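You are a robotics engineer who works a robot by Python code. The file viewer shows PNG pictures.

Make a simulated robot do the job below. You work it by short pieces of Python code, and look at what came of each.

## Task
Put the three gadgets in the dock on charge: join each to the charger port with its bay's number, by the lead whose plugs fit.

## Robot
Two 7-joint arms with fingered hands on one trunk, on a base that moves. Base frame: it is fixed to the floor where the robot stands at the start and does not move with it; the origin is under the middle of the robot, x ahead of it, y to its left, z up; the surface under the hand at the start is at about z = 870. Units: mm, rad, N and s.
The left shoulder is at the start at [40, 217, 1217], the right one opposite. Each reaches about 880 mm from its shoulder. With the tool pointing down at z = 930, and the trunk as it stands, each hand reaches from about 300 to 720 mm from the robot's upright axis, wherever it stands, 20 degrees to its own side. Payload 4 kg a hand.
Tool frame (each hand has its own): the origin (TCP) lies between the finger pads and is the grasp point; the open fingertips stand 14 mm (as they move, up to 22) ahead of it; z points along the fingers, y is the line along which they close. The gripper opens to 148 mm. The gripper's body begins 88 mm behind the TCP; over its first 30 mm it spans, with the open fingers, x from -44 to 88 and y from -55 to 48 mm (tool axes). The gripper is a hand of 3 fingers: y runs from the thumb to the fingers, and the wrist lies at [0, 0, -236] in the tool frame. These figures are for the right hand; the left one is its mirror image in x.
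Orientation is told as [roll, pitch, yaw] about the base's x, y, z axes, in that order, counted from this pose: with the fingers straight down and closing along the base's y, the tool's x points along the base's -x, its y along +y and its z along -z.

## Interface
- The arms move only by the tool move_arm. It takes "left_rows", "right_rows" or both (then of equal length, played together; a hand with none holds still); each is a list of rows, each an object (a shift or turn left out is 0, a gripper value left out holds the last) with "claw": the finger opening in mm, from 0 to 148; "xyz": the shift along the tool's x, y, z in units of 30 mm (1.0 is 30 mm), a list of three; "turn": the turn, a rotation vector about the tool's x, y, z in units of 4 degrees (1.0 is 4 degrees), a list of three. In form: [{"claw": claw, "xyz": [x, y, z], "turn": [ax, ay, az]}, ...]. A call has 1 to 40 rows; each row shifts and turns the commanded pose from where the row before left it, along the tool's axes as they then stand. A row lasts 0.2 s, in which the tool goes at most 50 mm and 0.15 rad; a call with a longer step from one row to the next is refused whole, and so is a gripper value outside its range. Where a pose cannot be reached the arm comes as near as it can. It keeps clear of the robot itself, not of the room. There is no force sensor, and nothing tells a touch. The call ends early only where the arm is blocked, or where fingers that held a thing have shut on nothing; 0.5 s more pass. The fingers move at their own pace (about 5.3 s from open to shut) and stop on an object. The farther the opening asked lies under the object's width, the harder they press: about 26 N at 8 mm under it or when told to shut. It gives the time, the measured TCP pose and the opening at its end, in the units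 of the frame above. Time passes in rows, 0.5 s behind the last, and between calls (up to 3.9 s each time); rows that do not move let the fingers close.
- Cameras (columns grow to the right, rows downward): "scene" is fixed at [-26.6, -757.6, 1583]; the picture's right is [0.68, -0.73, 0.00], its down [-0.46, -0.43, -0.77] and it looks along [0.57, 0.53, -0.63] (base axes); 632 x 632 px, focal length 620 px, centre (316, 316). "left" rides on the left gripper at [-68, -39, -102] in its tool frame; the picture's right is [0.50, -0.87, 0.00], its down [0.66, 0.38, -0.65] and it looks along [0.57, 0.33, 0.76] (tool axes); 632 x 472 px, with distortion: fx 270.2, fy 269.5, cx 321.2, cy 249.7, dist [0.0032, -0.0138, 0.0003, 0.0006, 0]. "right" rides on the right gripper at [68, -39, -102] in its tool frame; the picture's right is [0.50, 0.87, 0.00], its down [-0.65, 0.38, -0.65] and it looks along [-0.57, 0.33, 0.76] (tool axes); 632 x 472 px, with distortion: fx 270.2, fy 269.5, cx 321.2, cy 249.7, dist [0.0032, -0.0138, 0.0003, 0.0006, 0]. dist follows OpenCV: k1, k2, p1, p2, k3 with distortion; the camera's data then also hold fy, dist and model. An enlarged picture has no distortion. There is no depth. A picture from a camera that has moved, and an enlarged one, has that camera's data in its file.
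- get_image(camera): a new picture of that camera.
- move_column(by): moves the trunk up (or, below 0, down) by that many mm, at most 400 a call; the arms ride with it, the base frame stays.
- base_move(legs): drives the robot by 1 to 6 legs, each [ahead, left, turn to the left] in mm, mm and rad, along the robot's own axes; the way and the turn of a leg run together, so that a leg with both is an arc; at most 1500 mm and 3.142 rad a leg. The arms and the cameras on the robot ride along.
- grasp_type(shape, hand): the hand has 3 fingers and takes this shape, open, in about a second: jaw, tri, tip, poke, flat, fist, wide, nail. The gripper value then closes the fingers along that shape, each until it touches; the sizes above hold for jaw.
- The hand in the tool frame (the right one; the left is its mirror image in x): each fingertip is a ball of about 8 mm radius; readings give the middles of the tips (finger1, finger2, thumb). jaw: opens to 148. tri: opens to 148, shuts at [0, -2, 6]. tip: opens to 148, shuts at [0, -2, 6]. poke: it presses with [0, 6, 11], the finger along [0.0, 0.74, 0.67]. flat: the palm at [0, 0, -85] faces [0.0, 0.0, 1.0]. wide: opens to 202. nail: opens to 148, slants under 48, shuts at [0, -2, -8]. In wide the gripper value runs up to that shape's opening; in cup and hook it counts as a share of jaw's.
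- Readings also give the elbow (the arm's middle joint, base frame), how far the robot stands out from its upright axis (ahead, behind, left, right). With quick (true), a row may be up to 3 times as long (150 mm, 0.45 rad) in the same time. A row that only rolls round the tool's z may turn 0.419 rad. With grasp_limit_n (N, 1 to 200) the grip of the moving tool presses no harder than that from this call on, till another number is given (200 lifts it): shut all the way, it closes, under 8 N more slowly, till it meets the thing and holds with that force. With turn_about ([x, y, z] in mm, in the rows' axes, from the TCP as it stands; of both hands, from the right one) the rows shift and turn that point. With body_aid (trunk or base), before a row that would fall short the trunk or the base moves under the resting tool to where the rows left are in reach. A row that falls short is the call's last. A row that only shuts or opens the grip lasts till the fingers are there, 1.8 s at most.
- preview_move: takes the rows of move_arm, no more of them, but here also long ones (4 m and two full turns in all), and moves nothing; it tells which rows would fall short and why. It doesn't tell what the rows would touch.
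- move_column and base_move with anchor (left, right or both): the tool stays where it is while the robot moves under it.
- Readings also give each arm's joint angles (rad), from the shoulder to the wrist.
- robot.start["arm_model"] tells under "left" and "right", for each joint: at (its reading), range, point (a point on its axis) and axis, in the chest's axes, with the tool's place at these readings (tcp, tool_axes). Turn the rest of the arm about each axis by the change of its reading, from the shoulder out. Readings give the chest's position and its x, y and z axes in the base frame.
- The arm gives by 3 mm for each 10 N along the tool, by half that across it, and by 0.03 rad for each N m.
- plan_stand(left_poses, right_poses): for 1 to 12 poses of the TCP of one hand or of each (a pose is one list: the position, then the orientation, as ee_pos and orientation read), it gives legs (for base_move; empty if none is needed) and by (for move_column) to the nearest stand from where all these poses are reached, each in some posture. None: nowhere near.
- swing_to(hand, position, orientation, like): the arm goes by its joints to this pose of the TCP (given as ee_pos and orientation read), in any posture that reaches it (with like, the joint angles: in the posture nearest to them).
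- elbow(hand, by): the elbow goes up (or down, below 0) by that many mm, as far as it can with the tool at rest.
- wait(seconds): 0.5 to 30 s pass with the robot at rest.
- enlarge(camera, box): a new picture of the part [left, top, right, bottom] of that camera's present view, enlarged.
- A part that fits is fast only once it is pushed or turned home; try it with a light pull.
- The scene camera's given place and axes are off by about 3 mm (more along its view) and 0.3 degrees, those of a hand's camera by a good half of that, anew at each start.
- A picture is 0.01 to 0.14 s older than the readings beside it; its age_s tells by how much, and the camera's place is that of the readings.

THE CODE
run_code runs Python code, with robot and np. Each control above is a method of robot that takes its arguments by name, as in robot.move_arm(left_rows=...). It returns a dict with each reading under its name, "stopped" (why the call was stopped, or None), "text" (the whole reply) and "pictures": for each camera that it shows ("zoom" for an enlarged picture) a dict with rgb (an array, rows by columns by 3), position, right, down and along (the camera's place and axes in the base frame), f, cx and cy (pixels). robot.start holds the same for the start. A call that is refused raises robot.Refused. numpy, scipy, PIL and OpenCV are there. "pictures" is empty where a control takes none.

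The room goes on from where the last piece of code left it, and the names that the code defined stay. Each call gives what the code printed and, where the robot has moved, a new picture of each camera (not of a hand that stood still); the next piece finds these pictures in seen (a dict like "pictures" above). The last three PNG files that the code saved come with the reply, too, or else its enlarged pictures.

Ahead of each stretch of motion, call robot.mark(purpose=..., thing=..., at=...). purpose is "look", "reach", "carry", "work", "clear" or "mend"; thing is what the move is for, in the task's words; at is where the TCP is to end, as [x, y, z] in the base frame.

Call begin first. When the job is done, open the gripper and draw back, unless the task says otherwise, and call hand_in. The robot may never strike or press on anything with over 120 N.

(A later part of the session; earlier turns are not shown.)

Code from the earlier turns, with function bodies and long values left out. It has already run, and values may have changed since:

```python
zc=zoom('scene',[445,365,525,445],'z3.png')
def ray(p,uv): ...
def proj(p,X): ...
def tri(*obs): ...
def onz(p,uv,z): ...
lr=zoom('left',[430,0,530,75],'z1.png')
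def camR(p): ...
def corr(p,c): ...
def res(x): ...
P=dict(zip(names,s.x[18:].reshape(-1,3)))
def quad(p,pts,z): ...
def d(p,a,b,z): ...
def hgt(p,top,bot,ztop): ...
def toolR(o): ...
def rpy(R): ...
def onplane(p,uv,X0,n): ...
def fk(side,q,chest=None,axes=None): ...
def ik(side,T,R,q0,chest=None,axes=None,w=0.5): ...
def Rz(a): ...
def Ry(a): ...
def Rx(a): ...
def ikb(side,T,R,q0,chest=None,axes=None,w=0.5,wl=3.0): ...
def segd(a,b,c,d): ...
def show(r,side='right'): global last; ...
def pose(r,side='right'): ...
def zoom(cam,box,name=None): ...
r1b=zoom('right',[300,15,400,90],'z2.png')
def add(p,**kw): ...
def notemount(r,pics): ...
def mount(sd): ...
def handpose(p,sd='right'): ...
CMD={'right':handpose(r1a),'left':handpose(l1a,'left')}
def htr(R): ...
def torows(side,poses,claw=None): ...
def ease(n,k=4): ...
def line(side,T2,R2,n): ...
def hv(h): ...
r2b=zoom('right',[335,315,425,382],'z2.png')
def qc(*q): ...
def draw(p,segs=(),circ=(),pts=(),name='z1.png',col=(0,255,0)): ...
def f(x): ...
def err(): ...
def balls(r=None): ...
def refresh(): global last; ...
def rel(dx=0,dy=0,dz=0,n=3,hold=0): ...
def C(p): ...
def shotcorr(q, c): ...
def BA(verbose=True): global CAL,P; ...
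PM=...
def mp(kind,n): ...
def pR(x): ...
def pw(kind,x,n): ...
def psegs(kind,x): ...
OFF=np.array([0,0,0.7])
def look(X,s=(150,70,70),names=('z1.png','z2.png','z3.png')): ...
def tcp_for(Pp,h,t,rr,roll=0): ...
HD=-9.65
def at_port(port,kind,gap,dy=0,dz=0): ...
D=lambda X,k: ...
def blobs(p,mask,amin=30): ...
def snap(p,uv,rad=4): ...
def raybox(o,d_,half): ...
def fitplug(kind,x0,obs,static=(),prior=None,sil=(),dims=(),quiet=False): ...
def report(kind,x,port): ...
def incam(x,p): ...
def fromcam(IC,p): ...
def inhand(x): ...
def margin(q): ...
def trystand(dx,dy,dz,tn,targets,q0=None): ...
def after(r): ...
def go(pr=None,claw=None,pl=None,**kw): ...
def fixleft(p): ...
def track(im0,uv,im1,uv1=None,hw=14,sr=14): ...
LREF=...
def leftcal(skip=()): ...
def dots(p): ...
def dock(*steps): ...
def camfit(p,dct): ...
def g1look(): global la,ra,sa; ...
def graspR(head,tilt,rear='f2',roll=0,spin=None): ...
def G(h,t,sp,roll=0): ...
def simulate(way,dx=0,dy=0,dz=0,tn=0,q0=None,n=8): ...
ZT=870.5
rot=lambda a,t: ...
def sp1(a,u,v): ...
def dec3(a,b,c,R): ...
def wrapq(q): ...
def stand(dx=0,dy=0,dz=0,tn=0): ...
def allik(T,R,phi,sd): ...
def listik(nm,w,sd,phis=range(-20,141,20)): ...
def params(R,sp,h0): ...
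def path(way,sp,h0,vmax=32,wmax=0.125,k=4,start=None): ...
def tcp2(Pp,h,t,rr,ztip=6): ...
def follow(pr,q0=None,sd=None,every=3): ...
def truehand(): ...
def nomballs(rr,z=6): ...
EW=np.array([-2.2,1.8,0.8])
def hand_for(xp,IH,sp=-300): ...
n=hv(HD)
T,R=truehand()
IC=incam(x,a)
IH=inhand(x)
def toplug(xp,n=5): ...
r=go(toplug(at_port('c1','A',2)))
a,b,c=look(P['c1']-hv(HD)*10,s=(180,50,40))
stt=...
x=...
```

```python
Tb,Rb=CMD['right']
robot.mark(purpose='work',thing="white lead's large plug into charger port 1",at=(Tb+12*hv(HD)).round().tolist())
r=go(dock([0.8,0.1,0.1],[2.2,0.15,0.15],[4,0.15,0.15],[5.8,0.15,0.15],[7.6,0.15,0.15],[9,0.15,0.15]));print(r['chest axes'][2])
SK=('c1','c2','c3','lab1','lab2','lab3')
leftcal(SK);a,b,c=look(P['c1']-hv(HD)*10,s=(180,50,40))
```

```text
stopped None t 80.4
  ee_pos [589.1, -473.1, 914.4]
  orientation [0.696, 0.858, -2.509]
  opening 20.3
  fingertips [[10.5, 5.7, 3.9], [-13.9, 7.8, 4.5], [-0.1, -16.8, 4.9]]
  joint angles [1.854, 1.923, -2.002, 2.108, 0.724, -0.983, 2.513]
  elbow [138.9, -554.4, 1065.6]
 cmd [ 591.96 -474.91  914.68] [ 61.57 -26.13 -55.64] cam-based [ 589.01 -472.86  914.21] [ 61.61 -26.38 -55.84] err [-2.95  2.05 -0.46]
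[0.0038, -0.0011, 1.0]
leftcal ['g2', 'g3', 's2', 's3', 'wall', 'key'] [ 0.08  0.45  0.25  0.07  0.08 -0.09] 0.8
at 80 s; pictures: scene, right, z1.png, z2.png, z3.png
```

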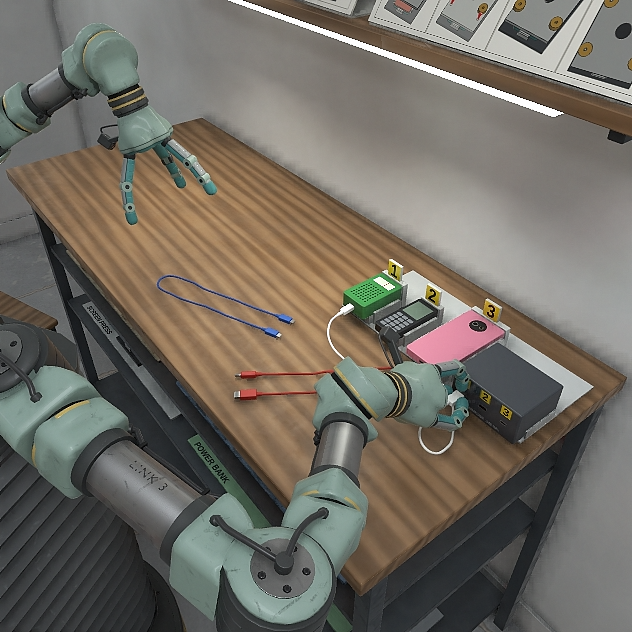

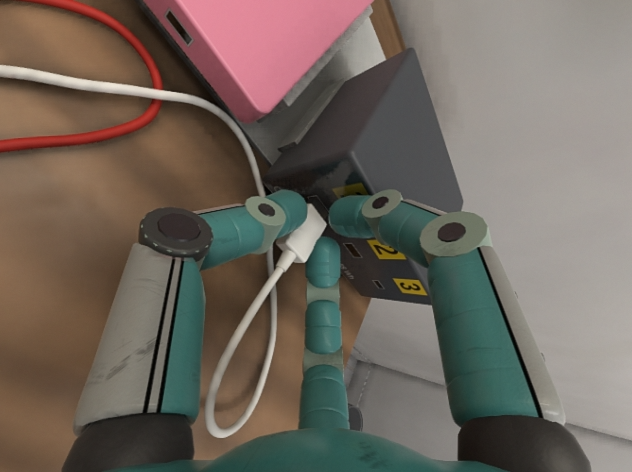

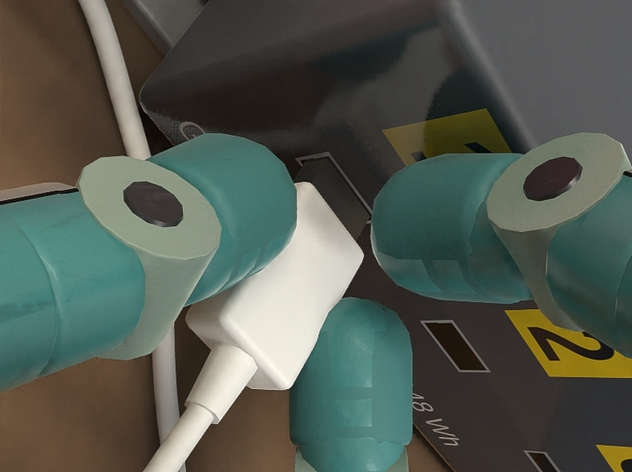

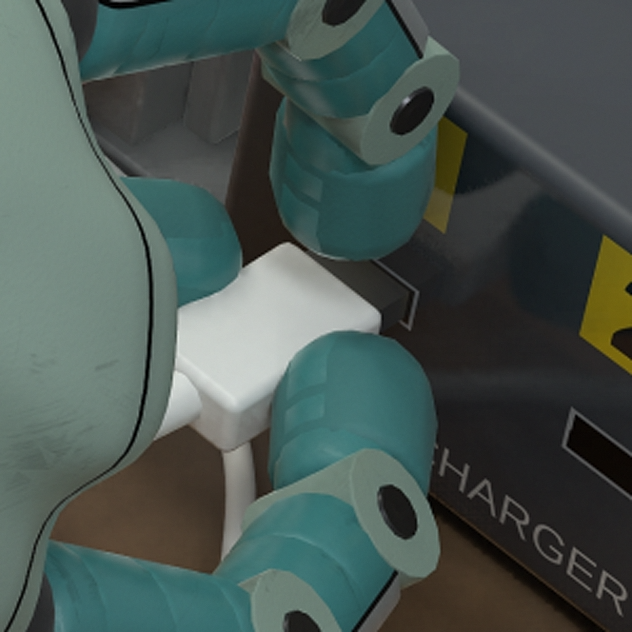

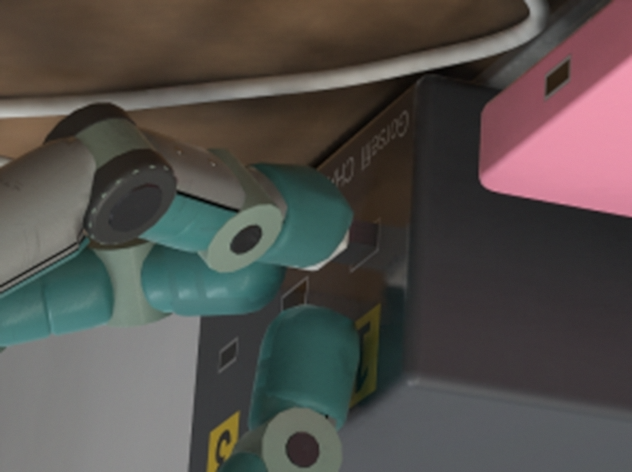

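```python
r=go(dock([0,0,0],[0.2,0,-0.2],[0.8,0,-0.3],[2,0,-0.3],[3.5,0,-0.2],[5,0,-0.1],[6.5,0,0]),10,grasp_limit_n=12);print(r['chest axes'][2])
leftcal(SK);a,b,c=look(P['c1']-hv(HD)*10,s=(180,50,40))
```

```text
stopped None t 82.0
  ee_pos [592.4, -471.6, 915.0]
  orientation [0.688, 0.858, -2.511]
  opening 17.8
  fingertips [[0.3, 0.2, -1.7], [-13.2, 7.6, 3.6], [-0.5, -14.9, 3.5]]
  joint angles [1.85, 1.911, -1.998, 2.094, 0.737, -0.977, 2.508]
  elbow [142.8, -553.6, 1068.1]
 cmd [ 598.37 -476.    914.68] [ 61.57 -26.13 -55.64] cam-based [ 592.8  -473.23  916.81] [ 61.62 -26.48 -55.7 ] err [-5.56  2.77  2.13]
[0.0024, -0.0007, 1.0]
leftcal ['g2', 'g3', 's2', 's3', 'wall', 'key'] [-0.83 -0.38 -0.06 -0.14 -0.46 -0.  ] 1.3
at 82 s; pictures: scene, right, z1.png, z2.png, z3.png
```

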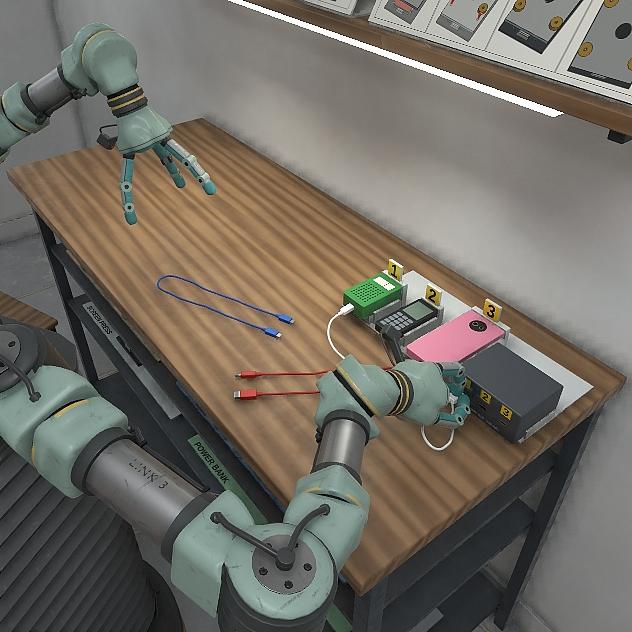

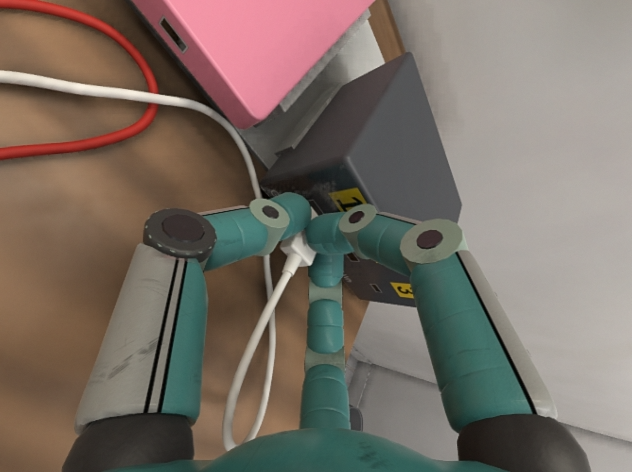

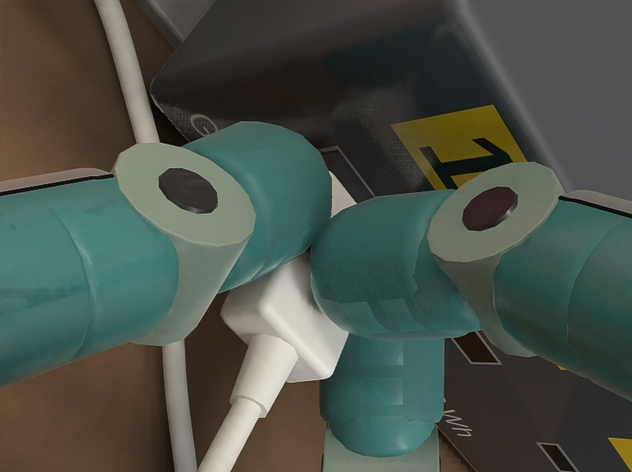

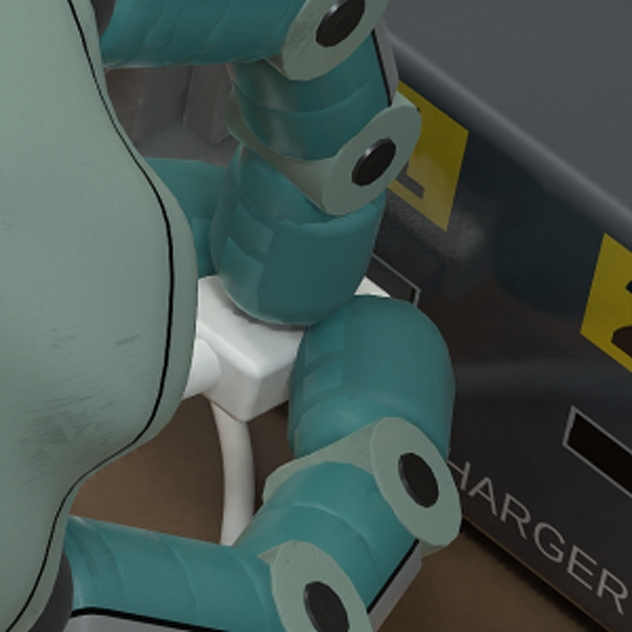

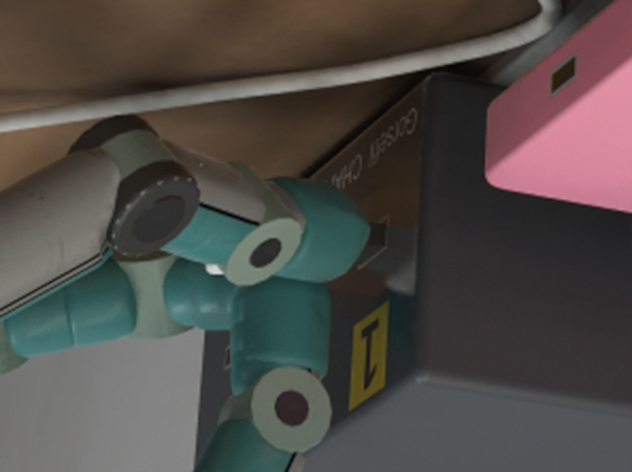

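```python
stt=dict(c1tl=(337,146),lab1bl=(390,125),lab1tl=(494,104),c2br=(471,363),c2tr=(502,364),c3bl=(535,443),c3tl=(557,443),lab3bl=(607,437))
x=fitplug('A',at_port('c1','A',-3)+[0,0,0,0,7,0],[(a,dict(rel=(249,406)))],
  sil=[(a,[(338,358),(345,191),(300,382),(225,325),(228,298),(318,380)]),(b,[(225,406),(265,411),(377,285),(205,275)]),(c,[(213,274)])],static=[(a,stt)],prior=np.array([9,9,9,3,9,3]))
report('A',x,'c1');report('A',fromcam(IC,a),'c1')
T,R=truehand();print([pR(x).T@(T+R@(np.array(t)+OFF)-x[:3]) for t in last['right_fingertips']])
for p,nm in ((a,'z1.png'),(b,'z2.png'),(c,'z3.png')): draw(dict(p,rgb=(255*(p['rgb']/255)**0.8).astype(np.uint8)),segs=psegs('A',x),pts=[P[k] for k in stt]+[P['c1br'],P['c1tr'],P['lab1tr']],name=nm)
```

```text
plug [ 602.78 -474.41  903.91   -9.74    7.68   -1.52] sd [0.1  0.22 0.14 0.59 0.38 0.92] cost 22.6 {}
 res [-0.5  0.4 -0.8 -0.2  0.4 -0.   0.1  1.2 -3.1 -0.2  0.1 -0.1 -1.1] shot [-1.2  0.2  0.1 -1.2  0.1 -0.7]
tip-port (ahead,left,up) [ 3.65 -0.3   0.36] yaw -0.09 pitch(down+) 7.68 roll -1.52
tip-port (ahead,left,up) [9.09 0.31 0.41] yaw 0.12 pitch(down+) -0.07 roll 0.06
[array([-13.19,  -0.83,  12.11]), array([-11.88, -13.6 ,   2.1 ]), array([-11.07,  12.21,   3.1 ])]
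at 82 s; pictures: z1.png, z2.png, z3.png
```

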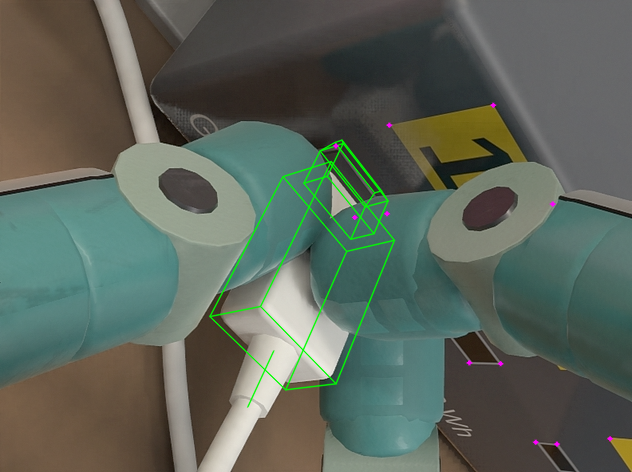

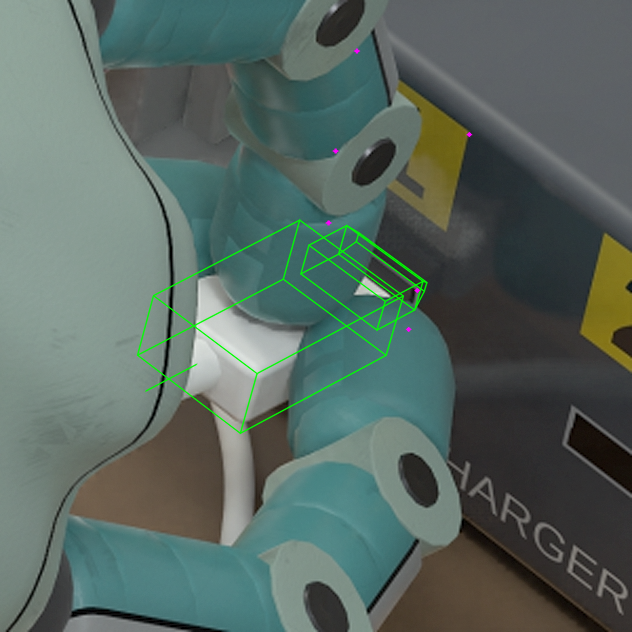

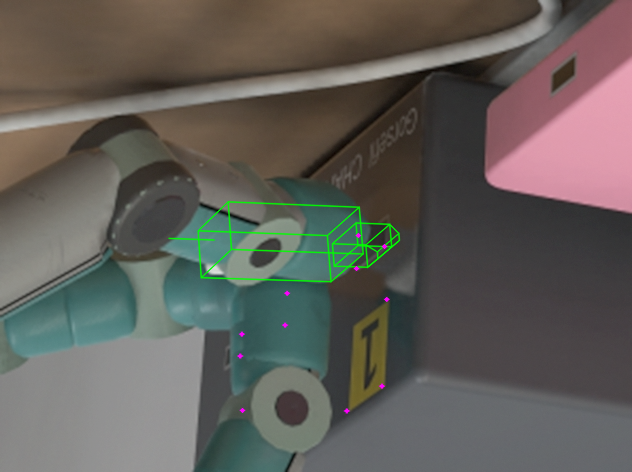

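```python
def about(X,pitch=0,yaw=0,roll=0,d=(0,0,0),n=4):
    T,R=CMD['right'];Tt=truehand()[0];W=Rz(HD)@Rz(yaw)@Ry(pitch)@Rx(roll)@Rz(HD).T
    return line('right',T+(W-np.eye(3))@(Tt-X)+Rz(HD)@np.array(d,float),W@R,n)
pr=about(pw('A',x,'tip'),pitch=-6,d=(1.5,0,-1.2),n=4);T,R=pr[-1];pr+=[(T+hv(HD)*k,R) for k in (1.2,2.4,3.4)]
r=go(pr);print(r['chest axes'][2])
leftcal(SK);a,b,c=look(P['c1']-hv(HD)*10,s=(180,50,40))
```

```text
stopped None t 83.6
  ee_pos [595.8, -473.9, 913.8]
  orientation [0.813, 0.921, -2.415]
  opening 18.4
  fingertips [[0.3, 0.2, -1.7], [-13.2, 7.6, 3.6], [-0.5, -14.9, 3.5]]
  joint angles [1.915, 1.93, -2.121, 2.098, 0.497, -0.918, 2.63]
  elbow [135.0, -552.7, 1057.3]
 cmd [ 601.84 -476.59  911.35] [ 64.49 -27.92 -62.07] cam-based [ 596.08 -473.16  914.18] [ 64.46 -28.01 -61.87] err [-5.76  3.43  2.82]
[0.0027, -0.0009, 1.0]
leftcal ['g2', 'g3', 's2', 's3', 'wall', 'key'] [ 0.45 -0.   -0.14  0.01  0.19  0.11] 2.0
at 84 s; pictures: scene, right, z1.png, z2.png, z3.png
```

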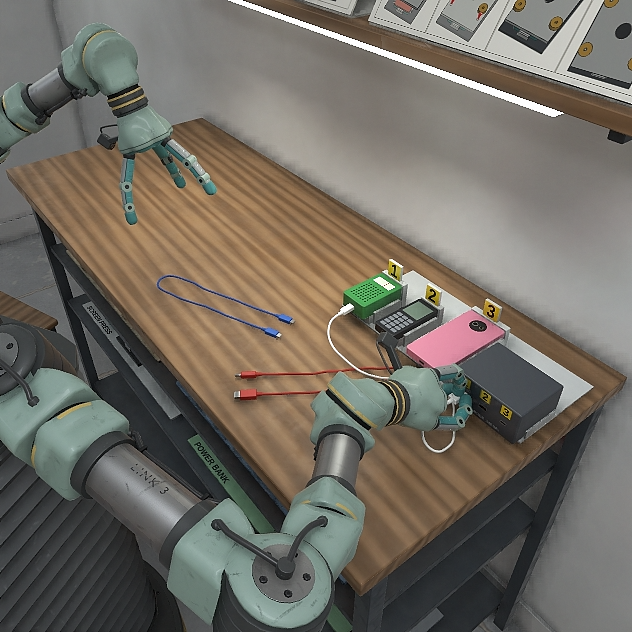

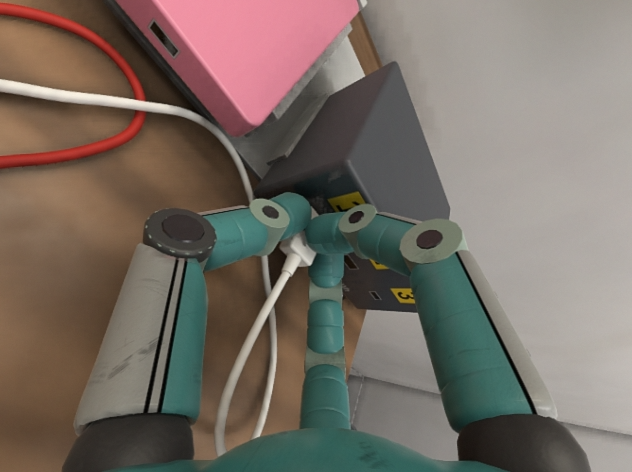

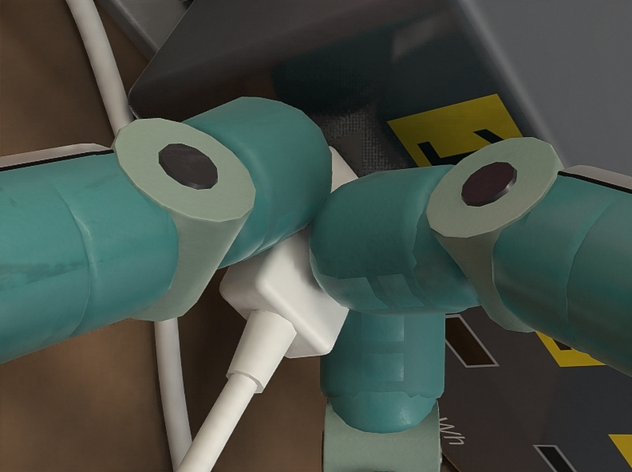

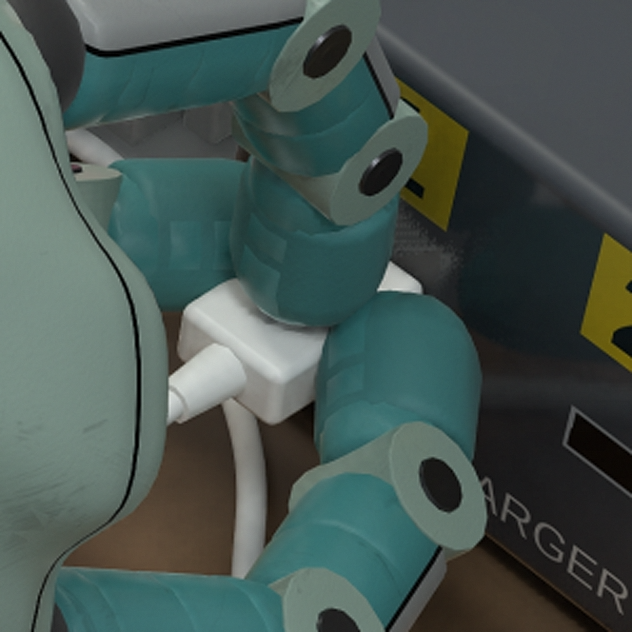

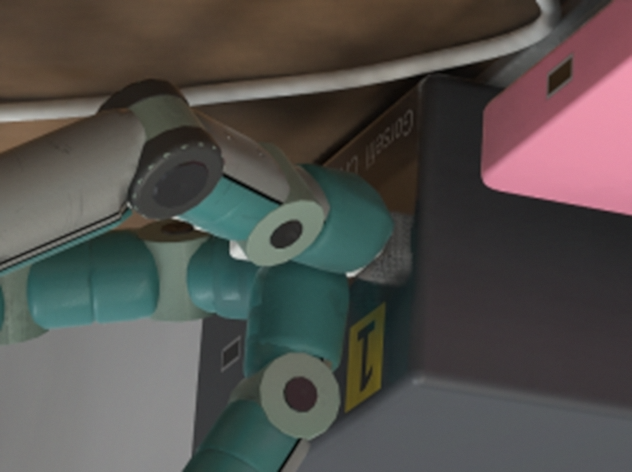

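```python
stt=dict(lab1bl=(386,122),lab1tl=(497,93),c2br=(468,367),c2tr=(499,365),c3bl=(533,446),c3tl=(555,445),lab3bl=(608,435),lab2br=(560,367))
x=fitplug('A',at_port('c1','A',-8)+[0,0,0,0,2,0],[(a,dict(rel=(247,383)))],
  sil=[(a,[(337,337),(346,166),(298,357),(224,298),(228,273),(318,356)]),(b,[(252,410),(295,412),(410,277),(210,292),(181,335)]),(c,[(238,259),(355,275)])],static=[(a,stt)],prior=np.array([9,9,9,3,9,3]))
report('A',x,'c1')
T,R=truehand();print([pR(x).T@(T+R@(np.array(t)+OFF)-x[:3]) for t in last['right_fingertips']])
print(proj(C(b),P['lab1tr']),proj(C(b),P['lab2tl']),proj(C(b),P['c2tl']))
```

```text
plug [ 608.45 -475.31  902.87   -9.63   -0.23   -3.27] sd [0.09 0.23 0.13 0.64 0.38 0.98] cost 20.3 {}
 res [-1.   0.1 -0.4 -0.4  0.4 -0.4  0.6  0.8 -1.5  0.3 -0.1  0.2  0.1 -0.4  0.8] shot [ 0.7 -0.9 -0.2  0.  -0.2 -0.1]
tip-port (ahead,left,up) [ 9.47 -0.21  0.54] yaw 0.02 pitch(down+) -0.23 roll -3.27
[array([-12.76,  -1.12,  11.97]), array([-11.82, -13.58,   1.53]), array([-10.99,  12.18,   3.27])]
[469.37 134.58] [605.61 234.35] [572.34 408.03]
at 84 s; pictures: none, as the robot has not moved
```

```python
def incheck(x_):
    global a,b,c
    leftcal(SK);a,b,c=look(x_,s=(180,50,40))
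r=go(dock([-1,0.2,0.3],[-2.7,0.4,0.8],[-4.3,0.4,1.2],[-5.4,0.4,1.3]));print(r['chest axes'][2])
incheck(P['c1']-hv(HD)*10)
```

```text
stopped None t 84.9
  ee_pos [594.3, -472.4, 913.2]
  orientation [0.82, 0.922, -2.413]
  opening 19.1
  fingertips [[2.5, 2.7, 0.3], [-13.1, 7.8, 5.3], [-0.5, -15.5, 5.0]]
  joint angles [1.915, 1.939, -2.117, 2.108, 0.494, -0.925, 2.632]
  elbow [135.6, -552.8, 1052.8]
 cmd [ 596.59 -475.29  912.65] [ 64.49 -27.92 -62.07] cam-based [ 596.57 -472.61  914.12] [ 64.49 -28.04 -62.09] err [-0.02  2.68  1.47]
[0.0039, -0.0012, 1.0]
leftcal ['g2', 'g3', 's2', 's3', 'wall', 'key'] [ 0.36 -0.1  -0.09  0.13  0.01  0.12] 1.5
at 85 s; pictures: scene, z1.png, z2.png, z3.png
```

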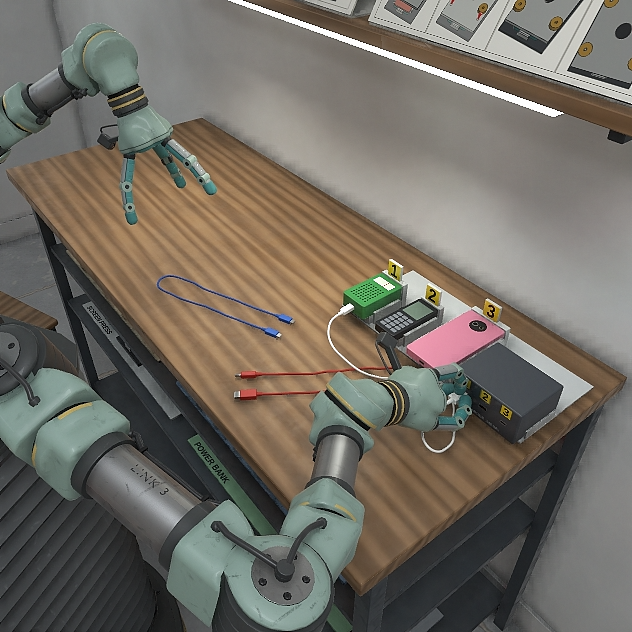

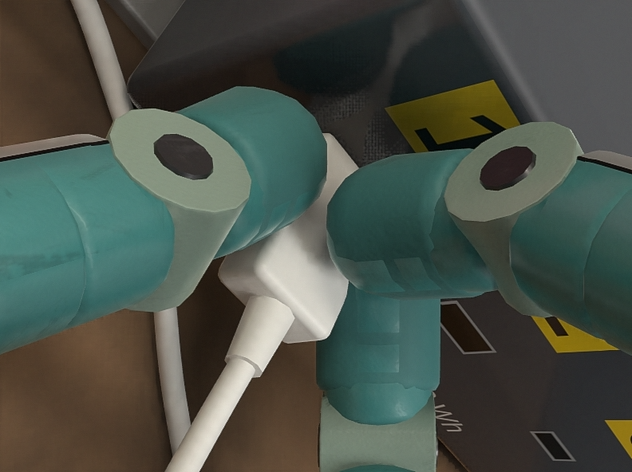

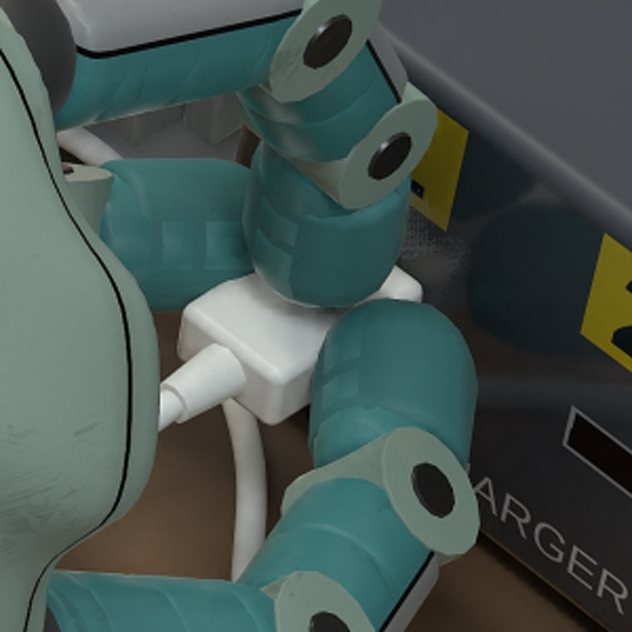

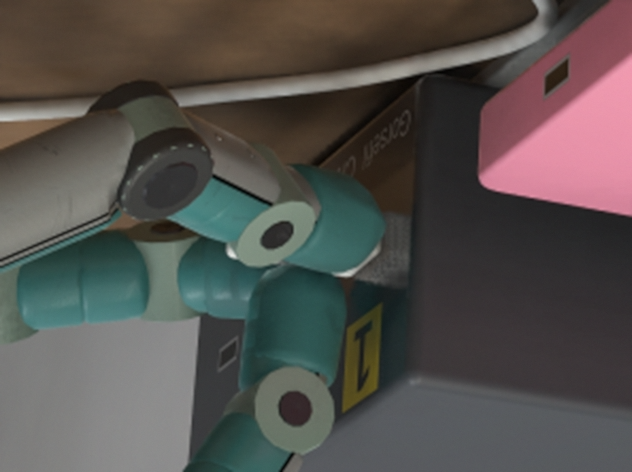

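```python
robot.mark(purpose='clear',thing="white lead's large plug",at=(CMD['right'][0]+Rz(HD)@[-26,0,22]).round().tolist())
r=go(dock([-0.7,0,0],[-1.8,0,0],[-3.5,0,0],[-6,0,0],[-9,0,0],[-12,0,0.5],[-15,0,2],[-19,0,7],[-23,0,15],[-26,0,22]),[17,17,17,17,30,30,30,30,30,30],grasp_limit_n=2);print(r['chest axes'][2])
incheck(P['c1']-hv(HD)*14)
```

```text
stopped None t 87.5
  ee_pos [570.1, -469.8, 936.4]
  orientation [0.818, 0.923, -2.413]
  opening 30.7
  fingertips [[19.3, 10.0, 5.8], [-19.5, 11.0, 6.6], [0.0, -22.2, 5.3]]
  joint angles [1.864, 2.004, -2.004, 2.208, 0.585, -0.984, 2.581]
  elbow [108.7, -555.9, 1055.3]
 cmd [ 570.96 -470.93  934.65] [ 64.49 -27.92 -62.07] cam-based [ 571.38 -467.97  935.4 ] [ 64.52 -28.1  -62.01] err [0.42 2.96 0.75]
[0.0038, -0.0011, 1.0]
leftcal ['g2', 'g3', 's2', 's3', 'wall', 'key'] [-0.13 -0.02 -0.06 -0.06  0.03 -0.1 ] 0.9
at 87 s; pictures: scene, right, z1.png, z2.png, z3.png
```

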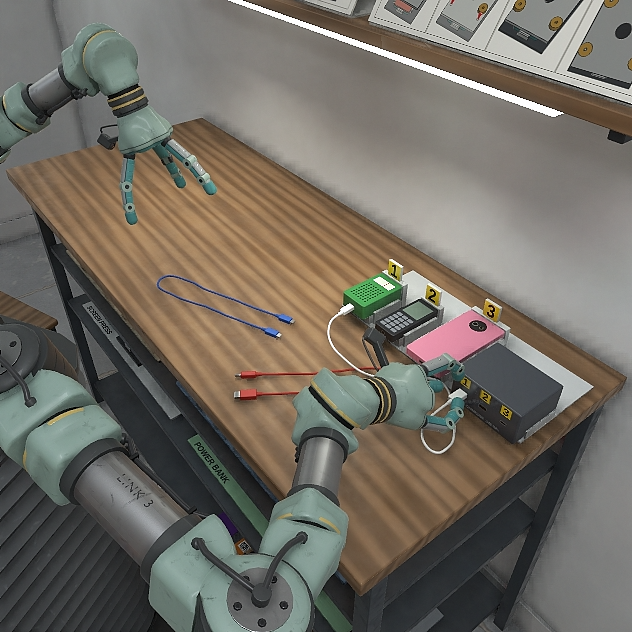

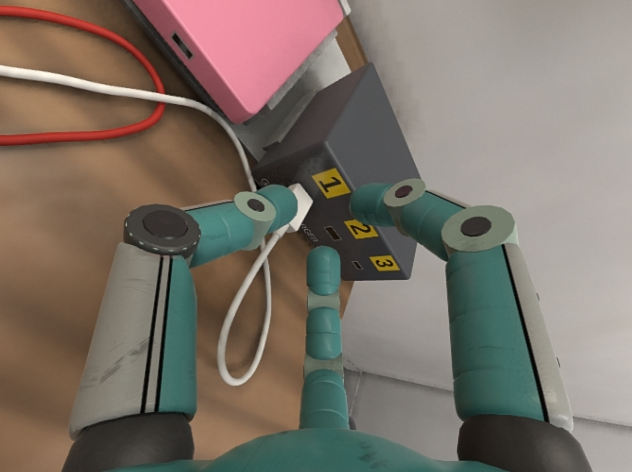

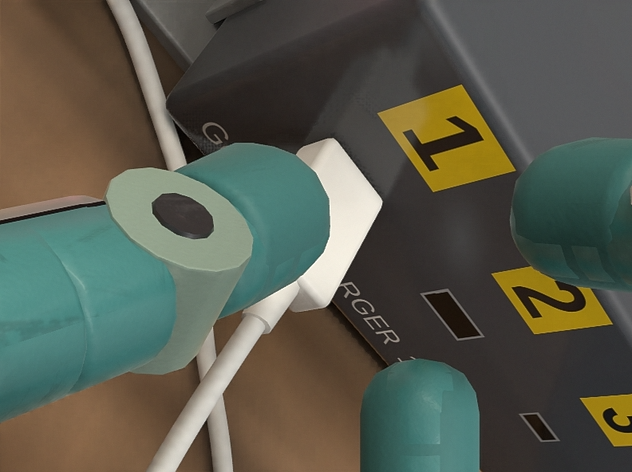

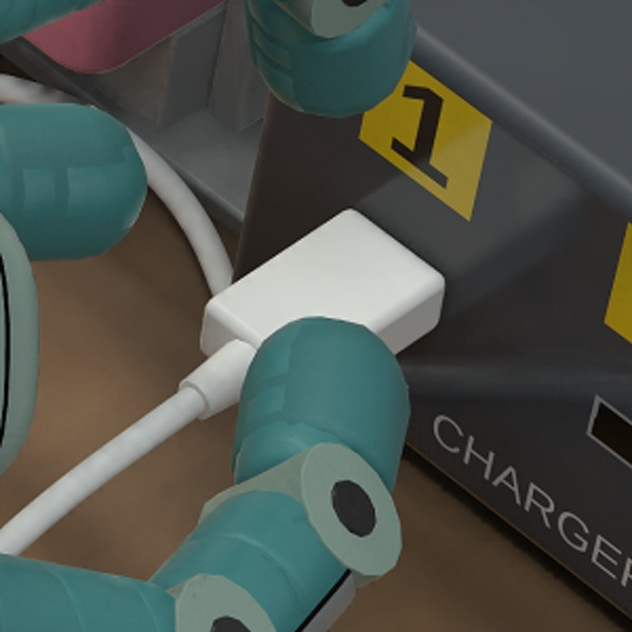

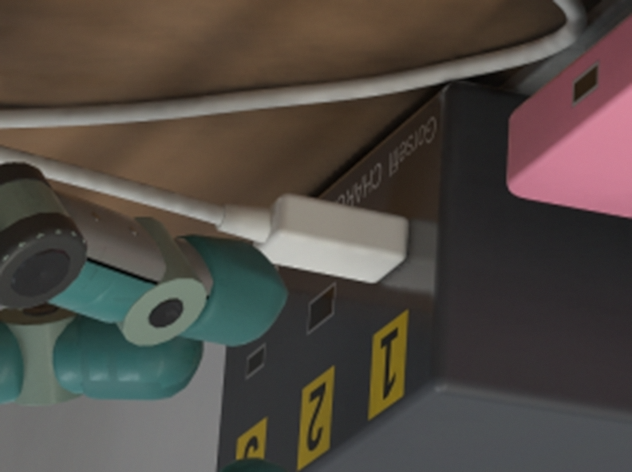

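```python
leftcal();fixleft(c)
stt=dict(lab1bl=(377,113),lab1tl=(463,84),lab1br=(433,192),lab1tr=(517,170),c2=qc((420,293),(447,289),(484,335),(458,340)),c3=qc((519,413),(538,412),(559,440),(541,442)))
xc1=fitplug('A',at_port('c1','A',-8.9),[(b,dict(rel=(192,399))),(c,dict(rel=(220,219)))],
  sil=[(a,[(365,236),(340,283),(348,156),(370,186),(315,143),(308,310)]),(b,[(260,266),(315,230),(385,232),(420,259),(415,341),(202,330)]),(c,[(320,201),(380,212),(310,271),(355,279),(408,238)])],static=[(a,stt)],quiet=True)
report('A',xc1,'c1')
sr=zoom('scene',[222,358,274,410],'z1.png');lr2=fixleft(zoom('left',[180,175,235,216],'z2.png'))
```

```text
leftcal ['c3', 'lab1', 'lab2', 'g2', 'g3', 's2', 's3', 'wall', 'key'] [-0.08 -0.02  0.02  0.02 -0.03  0.05] 33.9
plug [ 608.09 -475.37  902.52   -9.72   -1.44   -0.14] sd [0.07 0.09 0.08 0.32 0.37 0.59] cost 8.5 {}
tip-port (ahead,left,up) [ 9.12 -0.34  0.38] yaw -0.07 pitch(down+) -1.44 roll -0.14
at 87 s; pictures: z1.png, z2.png
```

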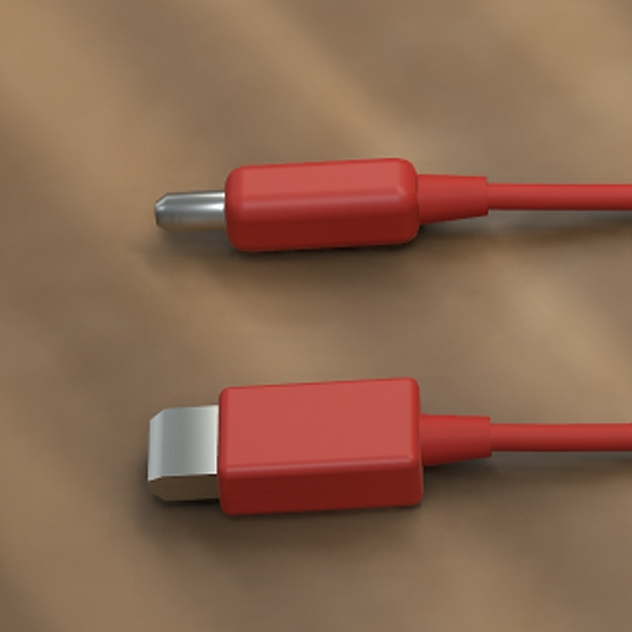

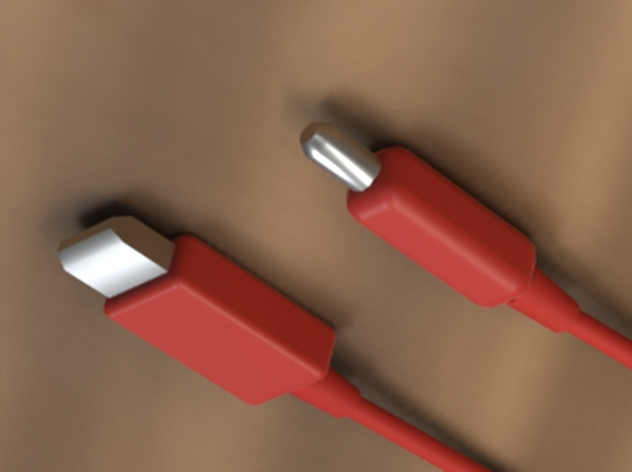

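```python
for k in ('c1',): LREF.pop(k)
leftcal(('c2','c3','lab3'));fixleft(lr2)
xB=fitplug('B',np.array([420,-177,875.7,137.5,0,0]),[(sr,dict(rel=(488,196))),(r1b,dict(rel=(239,360))),(lr,dict(rel=(266,62)))],
 sil=[(sr,[(270,165),(370,160),(270,251),(370,245),(417,172),(226,180),(228,238)]),(lr2,[(430,165),(500,222),(375,235),(450,290),(385,148),(348,200),(535,262),(495,306)]),
      (r1b,[(310,336),(365,339),(310,393),(360,394),(280,343),(390,347),(388,385)]),(lr,[(185,172),(160,226),(238,185),(208,248),(163,296),(143,285)][:4])],dims=('L','W','H','r'),prior=np.array([9,9,9,9,1,1]))
for p,uv in ((sr,(155,211)),(r1b,(431,368)),(lr2,(311,137))): print(pR(xB).T@(onz(C(p),uv,xB[2])-xB[:3]))
PM['A2']=dict(PM['A'],r=1.2)
xR=fitplug('A2',np.array([389.8,-208.8,875.2,137.2,0,0]),[(sr,dict(b1=(218,406),b2=(217,476),rel=(492,437))),(r1b,dict(b1=(418,159),b2=(426,86),rel=(257,112))),(lr,dict(b1=(335,349),b2=(390,367)))],
 sil=[(sr,[(260,385),(380,379),(260,514),(380,508),(421,398),(422,485),(220,503)]),(lr2,[(220,253),(300,308),(140,332),(220,384),(331,350),(275,398)]),
      (r1b,[(330,68),(400,71),(330,167),(390,170),(301,85),(296,148),(426,78)])],dims=('L','W','H','r'),prior=np.array([9,9,9,9,1,1]))
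h=xB[3];Pp=xB[:3]-hv(h)*17;Pp[2]=ZT+7.6;BT=-57
EW=np.array([-2.0,1.8,0.8])
Tg=tcp2(Pp,h,BT,13.5,5)-EW;print(Tg)
p1=path([[535,-440,960,10,-58,-300],[455,-260,940,105,BT,-300],[*(Tg+[0,0,22]-5*hv(h)),h,BT,-300]],-300,-10);print(len(p1))
p3=path([[470,-225,925,100,BT,-300],[555,-280,920,10,BT,-300],[612,-294,912,-10,BT,-300]],-300,h,start=(Tg,G(h,BT,-300)))
print(robot.preview_move(right_rows=torows('right',p1+[(Tg,G(h,BT,-300))]+p3[1::2]))['text'])
```

```text
leftcal ['lab1', 'lab2', 'g2', 'g3', 's2', 's3', 'wall', 'key'] [ 0.13  0.09 -0.05 -0.1   0.11 -0.07] 1.1
plug [ 419.89 -176.56  875.68  137.18    0.28    1.44] sd [0.1  0.09 0.1  0.21 0.38 0.8 ] cost 49.4 {'L': np.float64(25.79), 'W': np.float64(9.82), 'H': np.float64(9.83), 'r': np.float64(2.95)}
 res [-0.7 -0.3 -0.5 -0.5 -0.4  0.1  0.6 -0.1  0.6  0.5 -0.   0.1 -0.  -1.6 -1.4  2.5  1.9  0.9  2.2 -0.3 -0.8  0.4  0.4  0.5  0.4  0.4  0.7 -1.8  0.9
  0.6 -0.8 -7.7] shot [-0.2  1.8  0.3  1.8  0.3 -0.2]
[ 9.48 -0.52  0.06]
[9.62 0.37 0.04]
[8.54 0.85 0.02]
plug [ 389.81 -208.8   875.28  137.37    0.08   -0.47] sd [0.07 0.07 0.09 0.17 0.35 0.6 ] cost 8.0 {'L': np.float64(26.07), 'W': np.float64(16.09), 'H': np.float64(9.43), 'r': np.float64(2.13)}
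 res [ 0.  -0.2 -0.2 -1.2 -0.7 -0.5 -0.5 -0.6  0.3 -0.6 -0.6  0.3  1.1  0.1 -0.7 -1.4  0.5 -0.1  0.1  0.5  0.2  1.3  0.1 -0.4 -0.3 -0.1  0.6  1.2 -0.2
 -0.2  0.3 -0.2 -0.1 -0.4 -0.8 -0.7] shot [ 0.3 -0.9 -0.  -0.9 -0.3  0.2]
[ 435.17 -190.66  886.07]
25
every row is in reach
right fingertips at the last pose, as now bent (base frame): [[628.0, -295.0, 930.0], [607.0, -311.0, 901.0], [613.0, -273.0, 902.0]]
at 87 s; pictures: scene, 321_zoom.png
```

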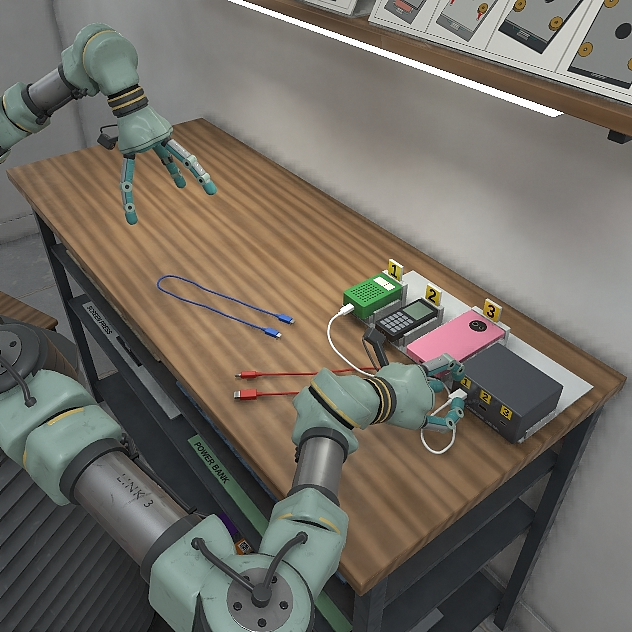

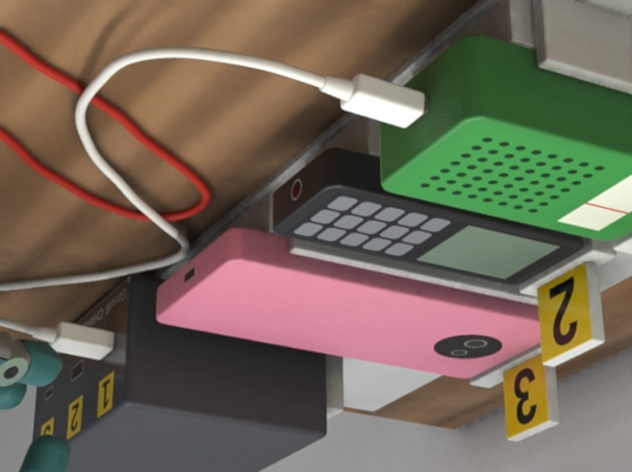

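```python
PM['B'].update(L=25.9,W=9.9,H=9.9,r=2.95,tl=9.5)
robot.mark(purpose='reach',thing="red lead's barrel plug",at=Tg.round().tolist())
r=go(p1[:13],23,grasp_limit_n=5)
if r['right_elbow'][2]>1030:
    r=go(p1[13:],23)
    leftcal();a,b,c=look(Pp+[0,0,10],s=(220,70,60))
```

```text
stopped None t 90.6
  ee_pos [481.0, -334.9, 952.4]
  orientation [0.674, 0.812, -1.175]
  opening 23.3
  fingertips [[16.5, 9.9, 5.8], [-16.2, 9.1, 5.1], [0.0, -18.8, 5.9]]
  joint angles [1.735, 1.972, -1.742, 1.876, 2.697, -1.166, 0.206]
  elbow [115.3, -556.5, 1084.5]
 cmd [ 483.24 -338.64  951.92] [137.82 -24.84 -53.31] cam-based [ 481.17 -334.08  954.1 ] [138.07 -24.39 -53.88] err [-2.06  4.56  2.18]
Traceback (most recent call last):
  File "code90", line 6, in <module>
    r=go(p1[13:],23)
  File "code50", line 18, in go
    if not t.startswith('every row'): raise RuntimeError(t)
                                      ^^^^^^^^^^^^^^^^^^^^^
RuntimeError: right hand would fall short: row 5, 6, 7, 8, 9, 10, 11, 12 (row 5: joint 1, 3, 5 at its end (1 is at the shoulder); short by 4.0 mm and 0.052 rad; another posture of the arm reaches the last pose; with body_aid the robot looks for a place from which the rows are in reach)
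right fingertips at the last pose, as now bent (base frame): [[427.0, -181.0, 922.0], [450.0, -181.0, 899.0], [428.0, -204.0, 898.0]]
at 91 s; pictures: scene, right
```

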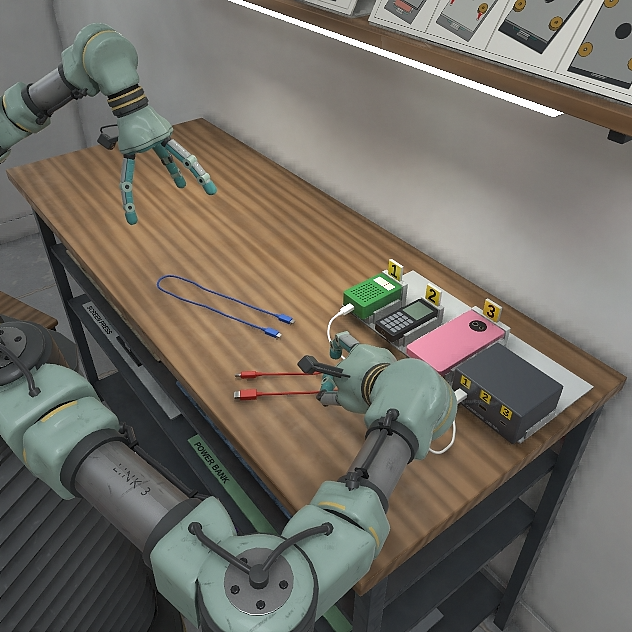

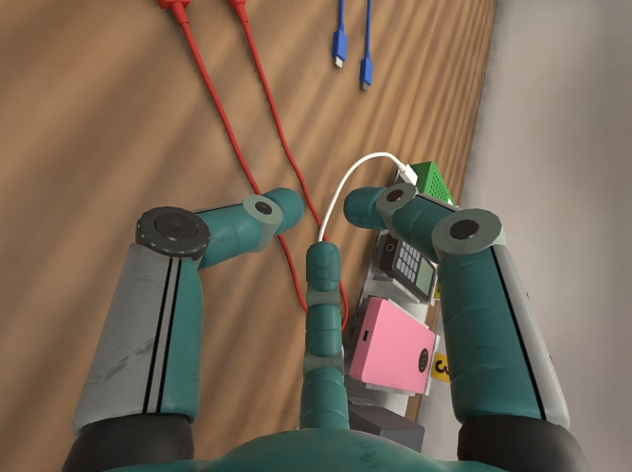

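```python
q0=np.array(last['right_joint angles']);sd=stand()
def swingcheck(q1,n=11):
    ch,A=stand()
    for s_ in np.linspace(0,1,n):
        T,R,pts=fk('right',q0+(q1-q0)*s_,ch,A.T);print(round(s_,1),T.round(),'z',R[:,2],'cam',(T+R@[80,-46,-110]).round(),'wrist',pts[5].round(),'elbow',pts[3].round())
for w in ([*(Tg+[8,-8,50]),h,BT,60],[470,-290,950,90,BT,60]):
    listik('pre',w,sd,range(40,101,10))
w=[*(Tg+[8,-8,50]),h,BT,60]
for q1,El in allik(np.array(w[:3]),G(*w[3:]),np.radians(75),sd):
    if margin(q1).min()>0.1 and q1[5]>0: print(q1);swingcheck(q1)
```

```text
pre
   40 [-0.85  2.2   0.15  1.53 -2.7  -1.77 -0.76] [ 375. -403. 1231.] 0.17
   40 [-0.85  2.2   0.15  1.53 -0.65  1.77  1.29] [ 375. -403. 1231.] 0.3
   50 [-0.9   2.1   0.33  1.53 -2.81 -1.8  -0.61] [ 366. -425. 1207.] 0.06
   50 [-0.9   2.1   0.33  1.53 -0.79  1.8   1.41] [ 366. -425. 1207.] 0.26
   60 [-0.99  2.01  0.55  1.53 -0.93  1.85  1.51] [ 359. -443. 1179.] 0.16
   70 [ 1.97  1.21 -2.28  1.53 -1.08  1.92  1.6 ] [ 352. -457. 1148.] 0.28
   80 [ 1.69  1.27 -1.88  1.53 -1.23  2.02  1.67] [ 347. -464. 1116.] 0.69
   90 [ 1.34  1.27 -1.4   1.53 -1.4   2.14  1.71] [ 343. -466. 1082.] 0.73
   100 [ 1.02  1.23 -0.96  1.53 -1.58  2.28  1.73] [ 341. -463. 1048.] 0.58
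pre
   40 [-0.11  2.04 -0.65  1.7  -2.63 -1.3  -0.77] [ 253. -492. 1255.] 0.23
   40 [-0.11  2.04 -0.65  1.7  -0.21  1.3   1.65] [ 253. -492. 1255.] 0.52
   50 [ 0.06  1.95 -0.67  1.7  -2.81 -1.28 -0.61] [ 236. -512. 1228.] 0.06
   50 [ 0.06  1.95 -0.67  1.7  -0.38  1.28  1.81] [ 236. -512. 1228.] 0.61
   60 [ 0.28  1.87 -0.75  1.7  -0.56  1.3   1.97] [ 220. -527. 1198.] 0.7
   70 [ 0.62  1.79 -0.94  1.7  -0.74  1.35  2.11] [ 209. -538. 1164.] 0.78
   80 [ 1.16  1.74 -1.34  1.7  -0.92  1.43  2.23] [ 201. -545. 1127.] 0.81
   90 [ 1.84  1.75 -1.88  1.7  -1.09  1.53  2.32] [ 197. -546. 1090.] 0.69
   100 [-0.8   1.34  0.9   1.7  -1.26  1.65  2.38] [ 197. -542. 1053.] 0.35
   100 [ 2.34  1.8  -2.24  1.7  -1.26  1.65  2.38] [ 197. -542. 1053.] 0.33
[ 1.85  1.24 -2.09  1.53 -1.16  1.97  1.64]
0.0 [ 476. -335.  956.] z [ 0.36  0.76 -0.54] cam [ 374. -363. 1053.] wrist [ 391. -515. 1082.] elbow [ 115. -558. 1084.]
0.1 [ 554. -368.  942.] z [ 0.59  0.57 -0.58] cam [ 442. -356. 1031.] wrist [ 415. -502. 1078.] elbow [ 141. -556. 1086.]
0.2 [ 623. -392.  962.] z [ 0.78  0.41 -0.47] cam [ 501. -353. 1027.] wrist [ 439. -488. 1074.] elbow [ 167. -552. 1089.]
0.3 [ 673. -390. 1008.] z [ 0.9   0.35 -0.27] cam [ 542. -342. 1039.] wrist [ 462. -473. 1071.] elbow [ 193. -547. 1093.]
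0.4 [ 696. -355. 1061.] z [ 0.9   0.43 -0.03] cam [ 557. -319. 1058.] wrist [ 483. -456. 1068.] elbow [ 218. -540. 1097.]
0.5 [ 687. -293. 1100.] z [0.78 0.61 0.15] cam [ 547. -288. 1068.] wrist [ 504. -437. 1066.] elbow [ 243. -530. 1101.]
0.6 [ 648. -224. 1109.] z [0.53 0.83 0.19] cam [ 518. -262. 1063.] wrist [ 523. -418. 1064.] elbow [ 266. -520. 1107.]
0.7 [ 590. -168. 1083.] z [0.21 0.97 0.08] cam [ 482. -255. 1046.] wrist [ 541. -398. 1063.] elbow [ 289. -507. 1112.]
0.8 [ 528. -145. 1033.] z [-0.13  0.98 -0.13] cam [ 453. -267. 1029.] wrist [ 558. -377. 1063.] elbow [ 310. -493. 1118.]
0.9 [ 476. -159.  978.] z [-0.41  0.84 -0.36] cam [ 438. -289. 1025.] wrist [ 574. -355. 1063.] elbow [ 330. -478. 1125.]
1.0 [ 443. -199.  936.] z [-0.62  0.57 -0.54] cam [ 438. -303. 1035.] wrist [ 588. -333. 1064.] elbow [ 349. -461. 1132.]
at 91 s; pictures: none, as the robot has not moved
```

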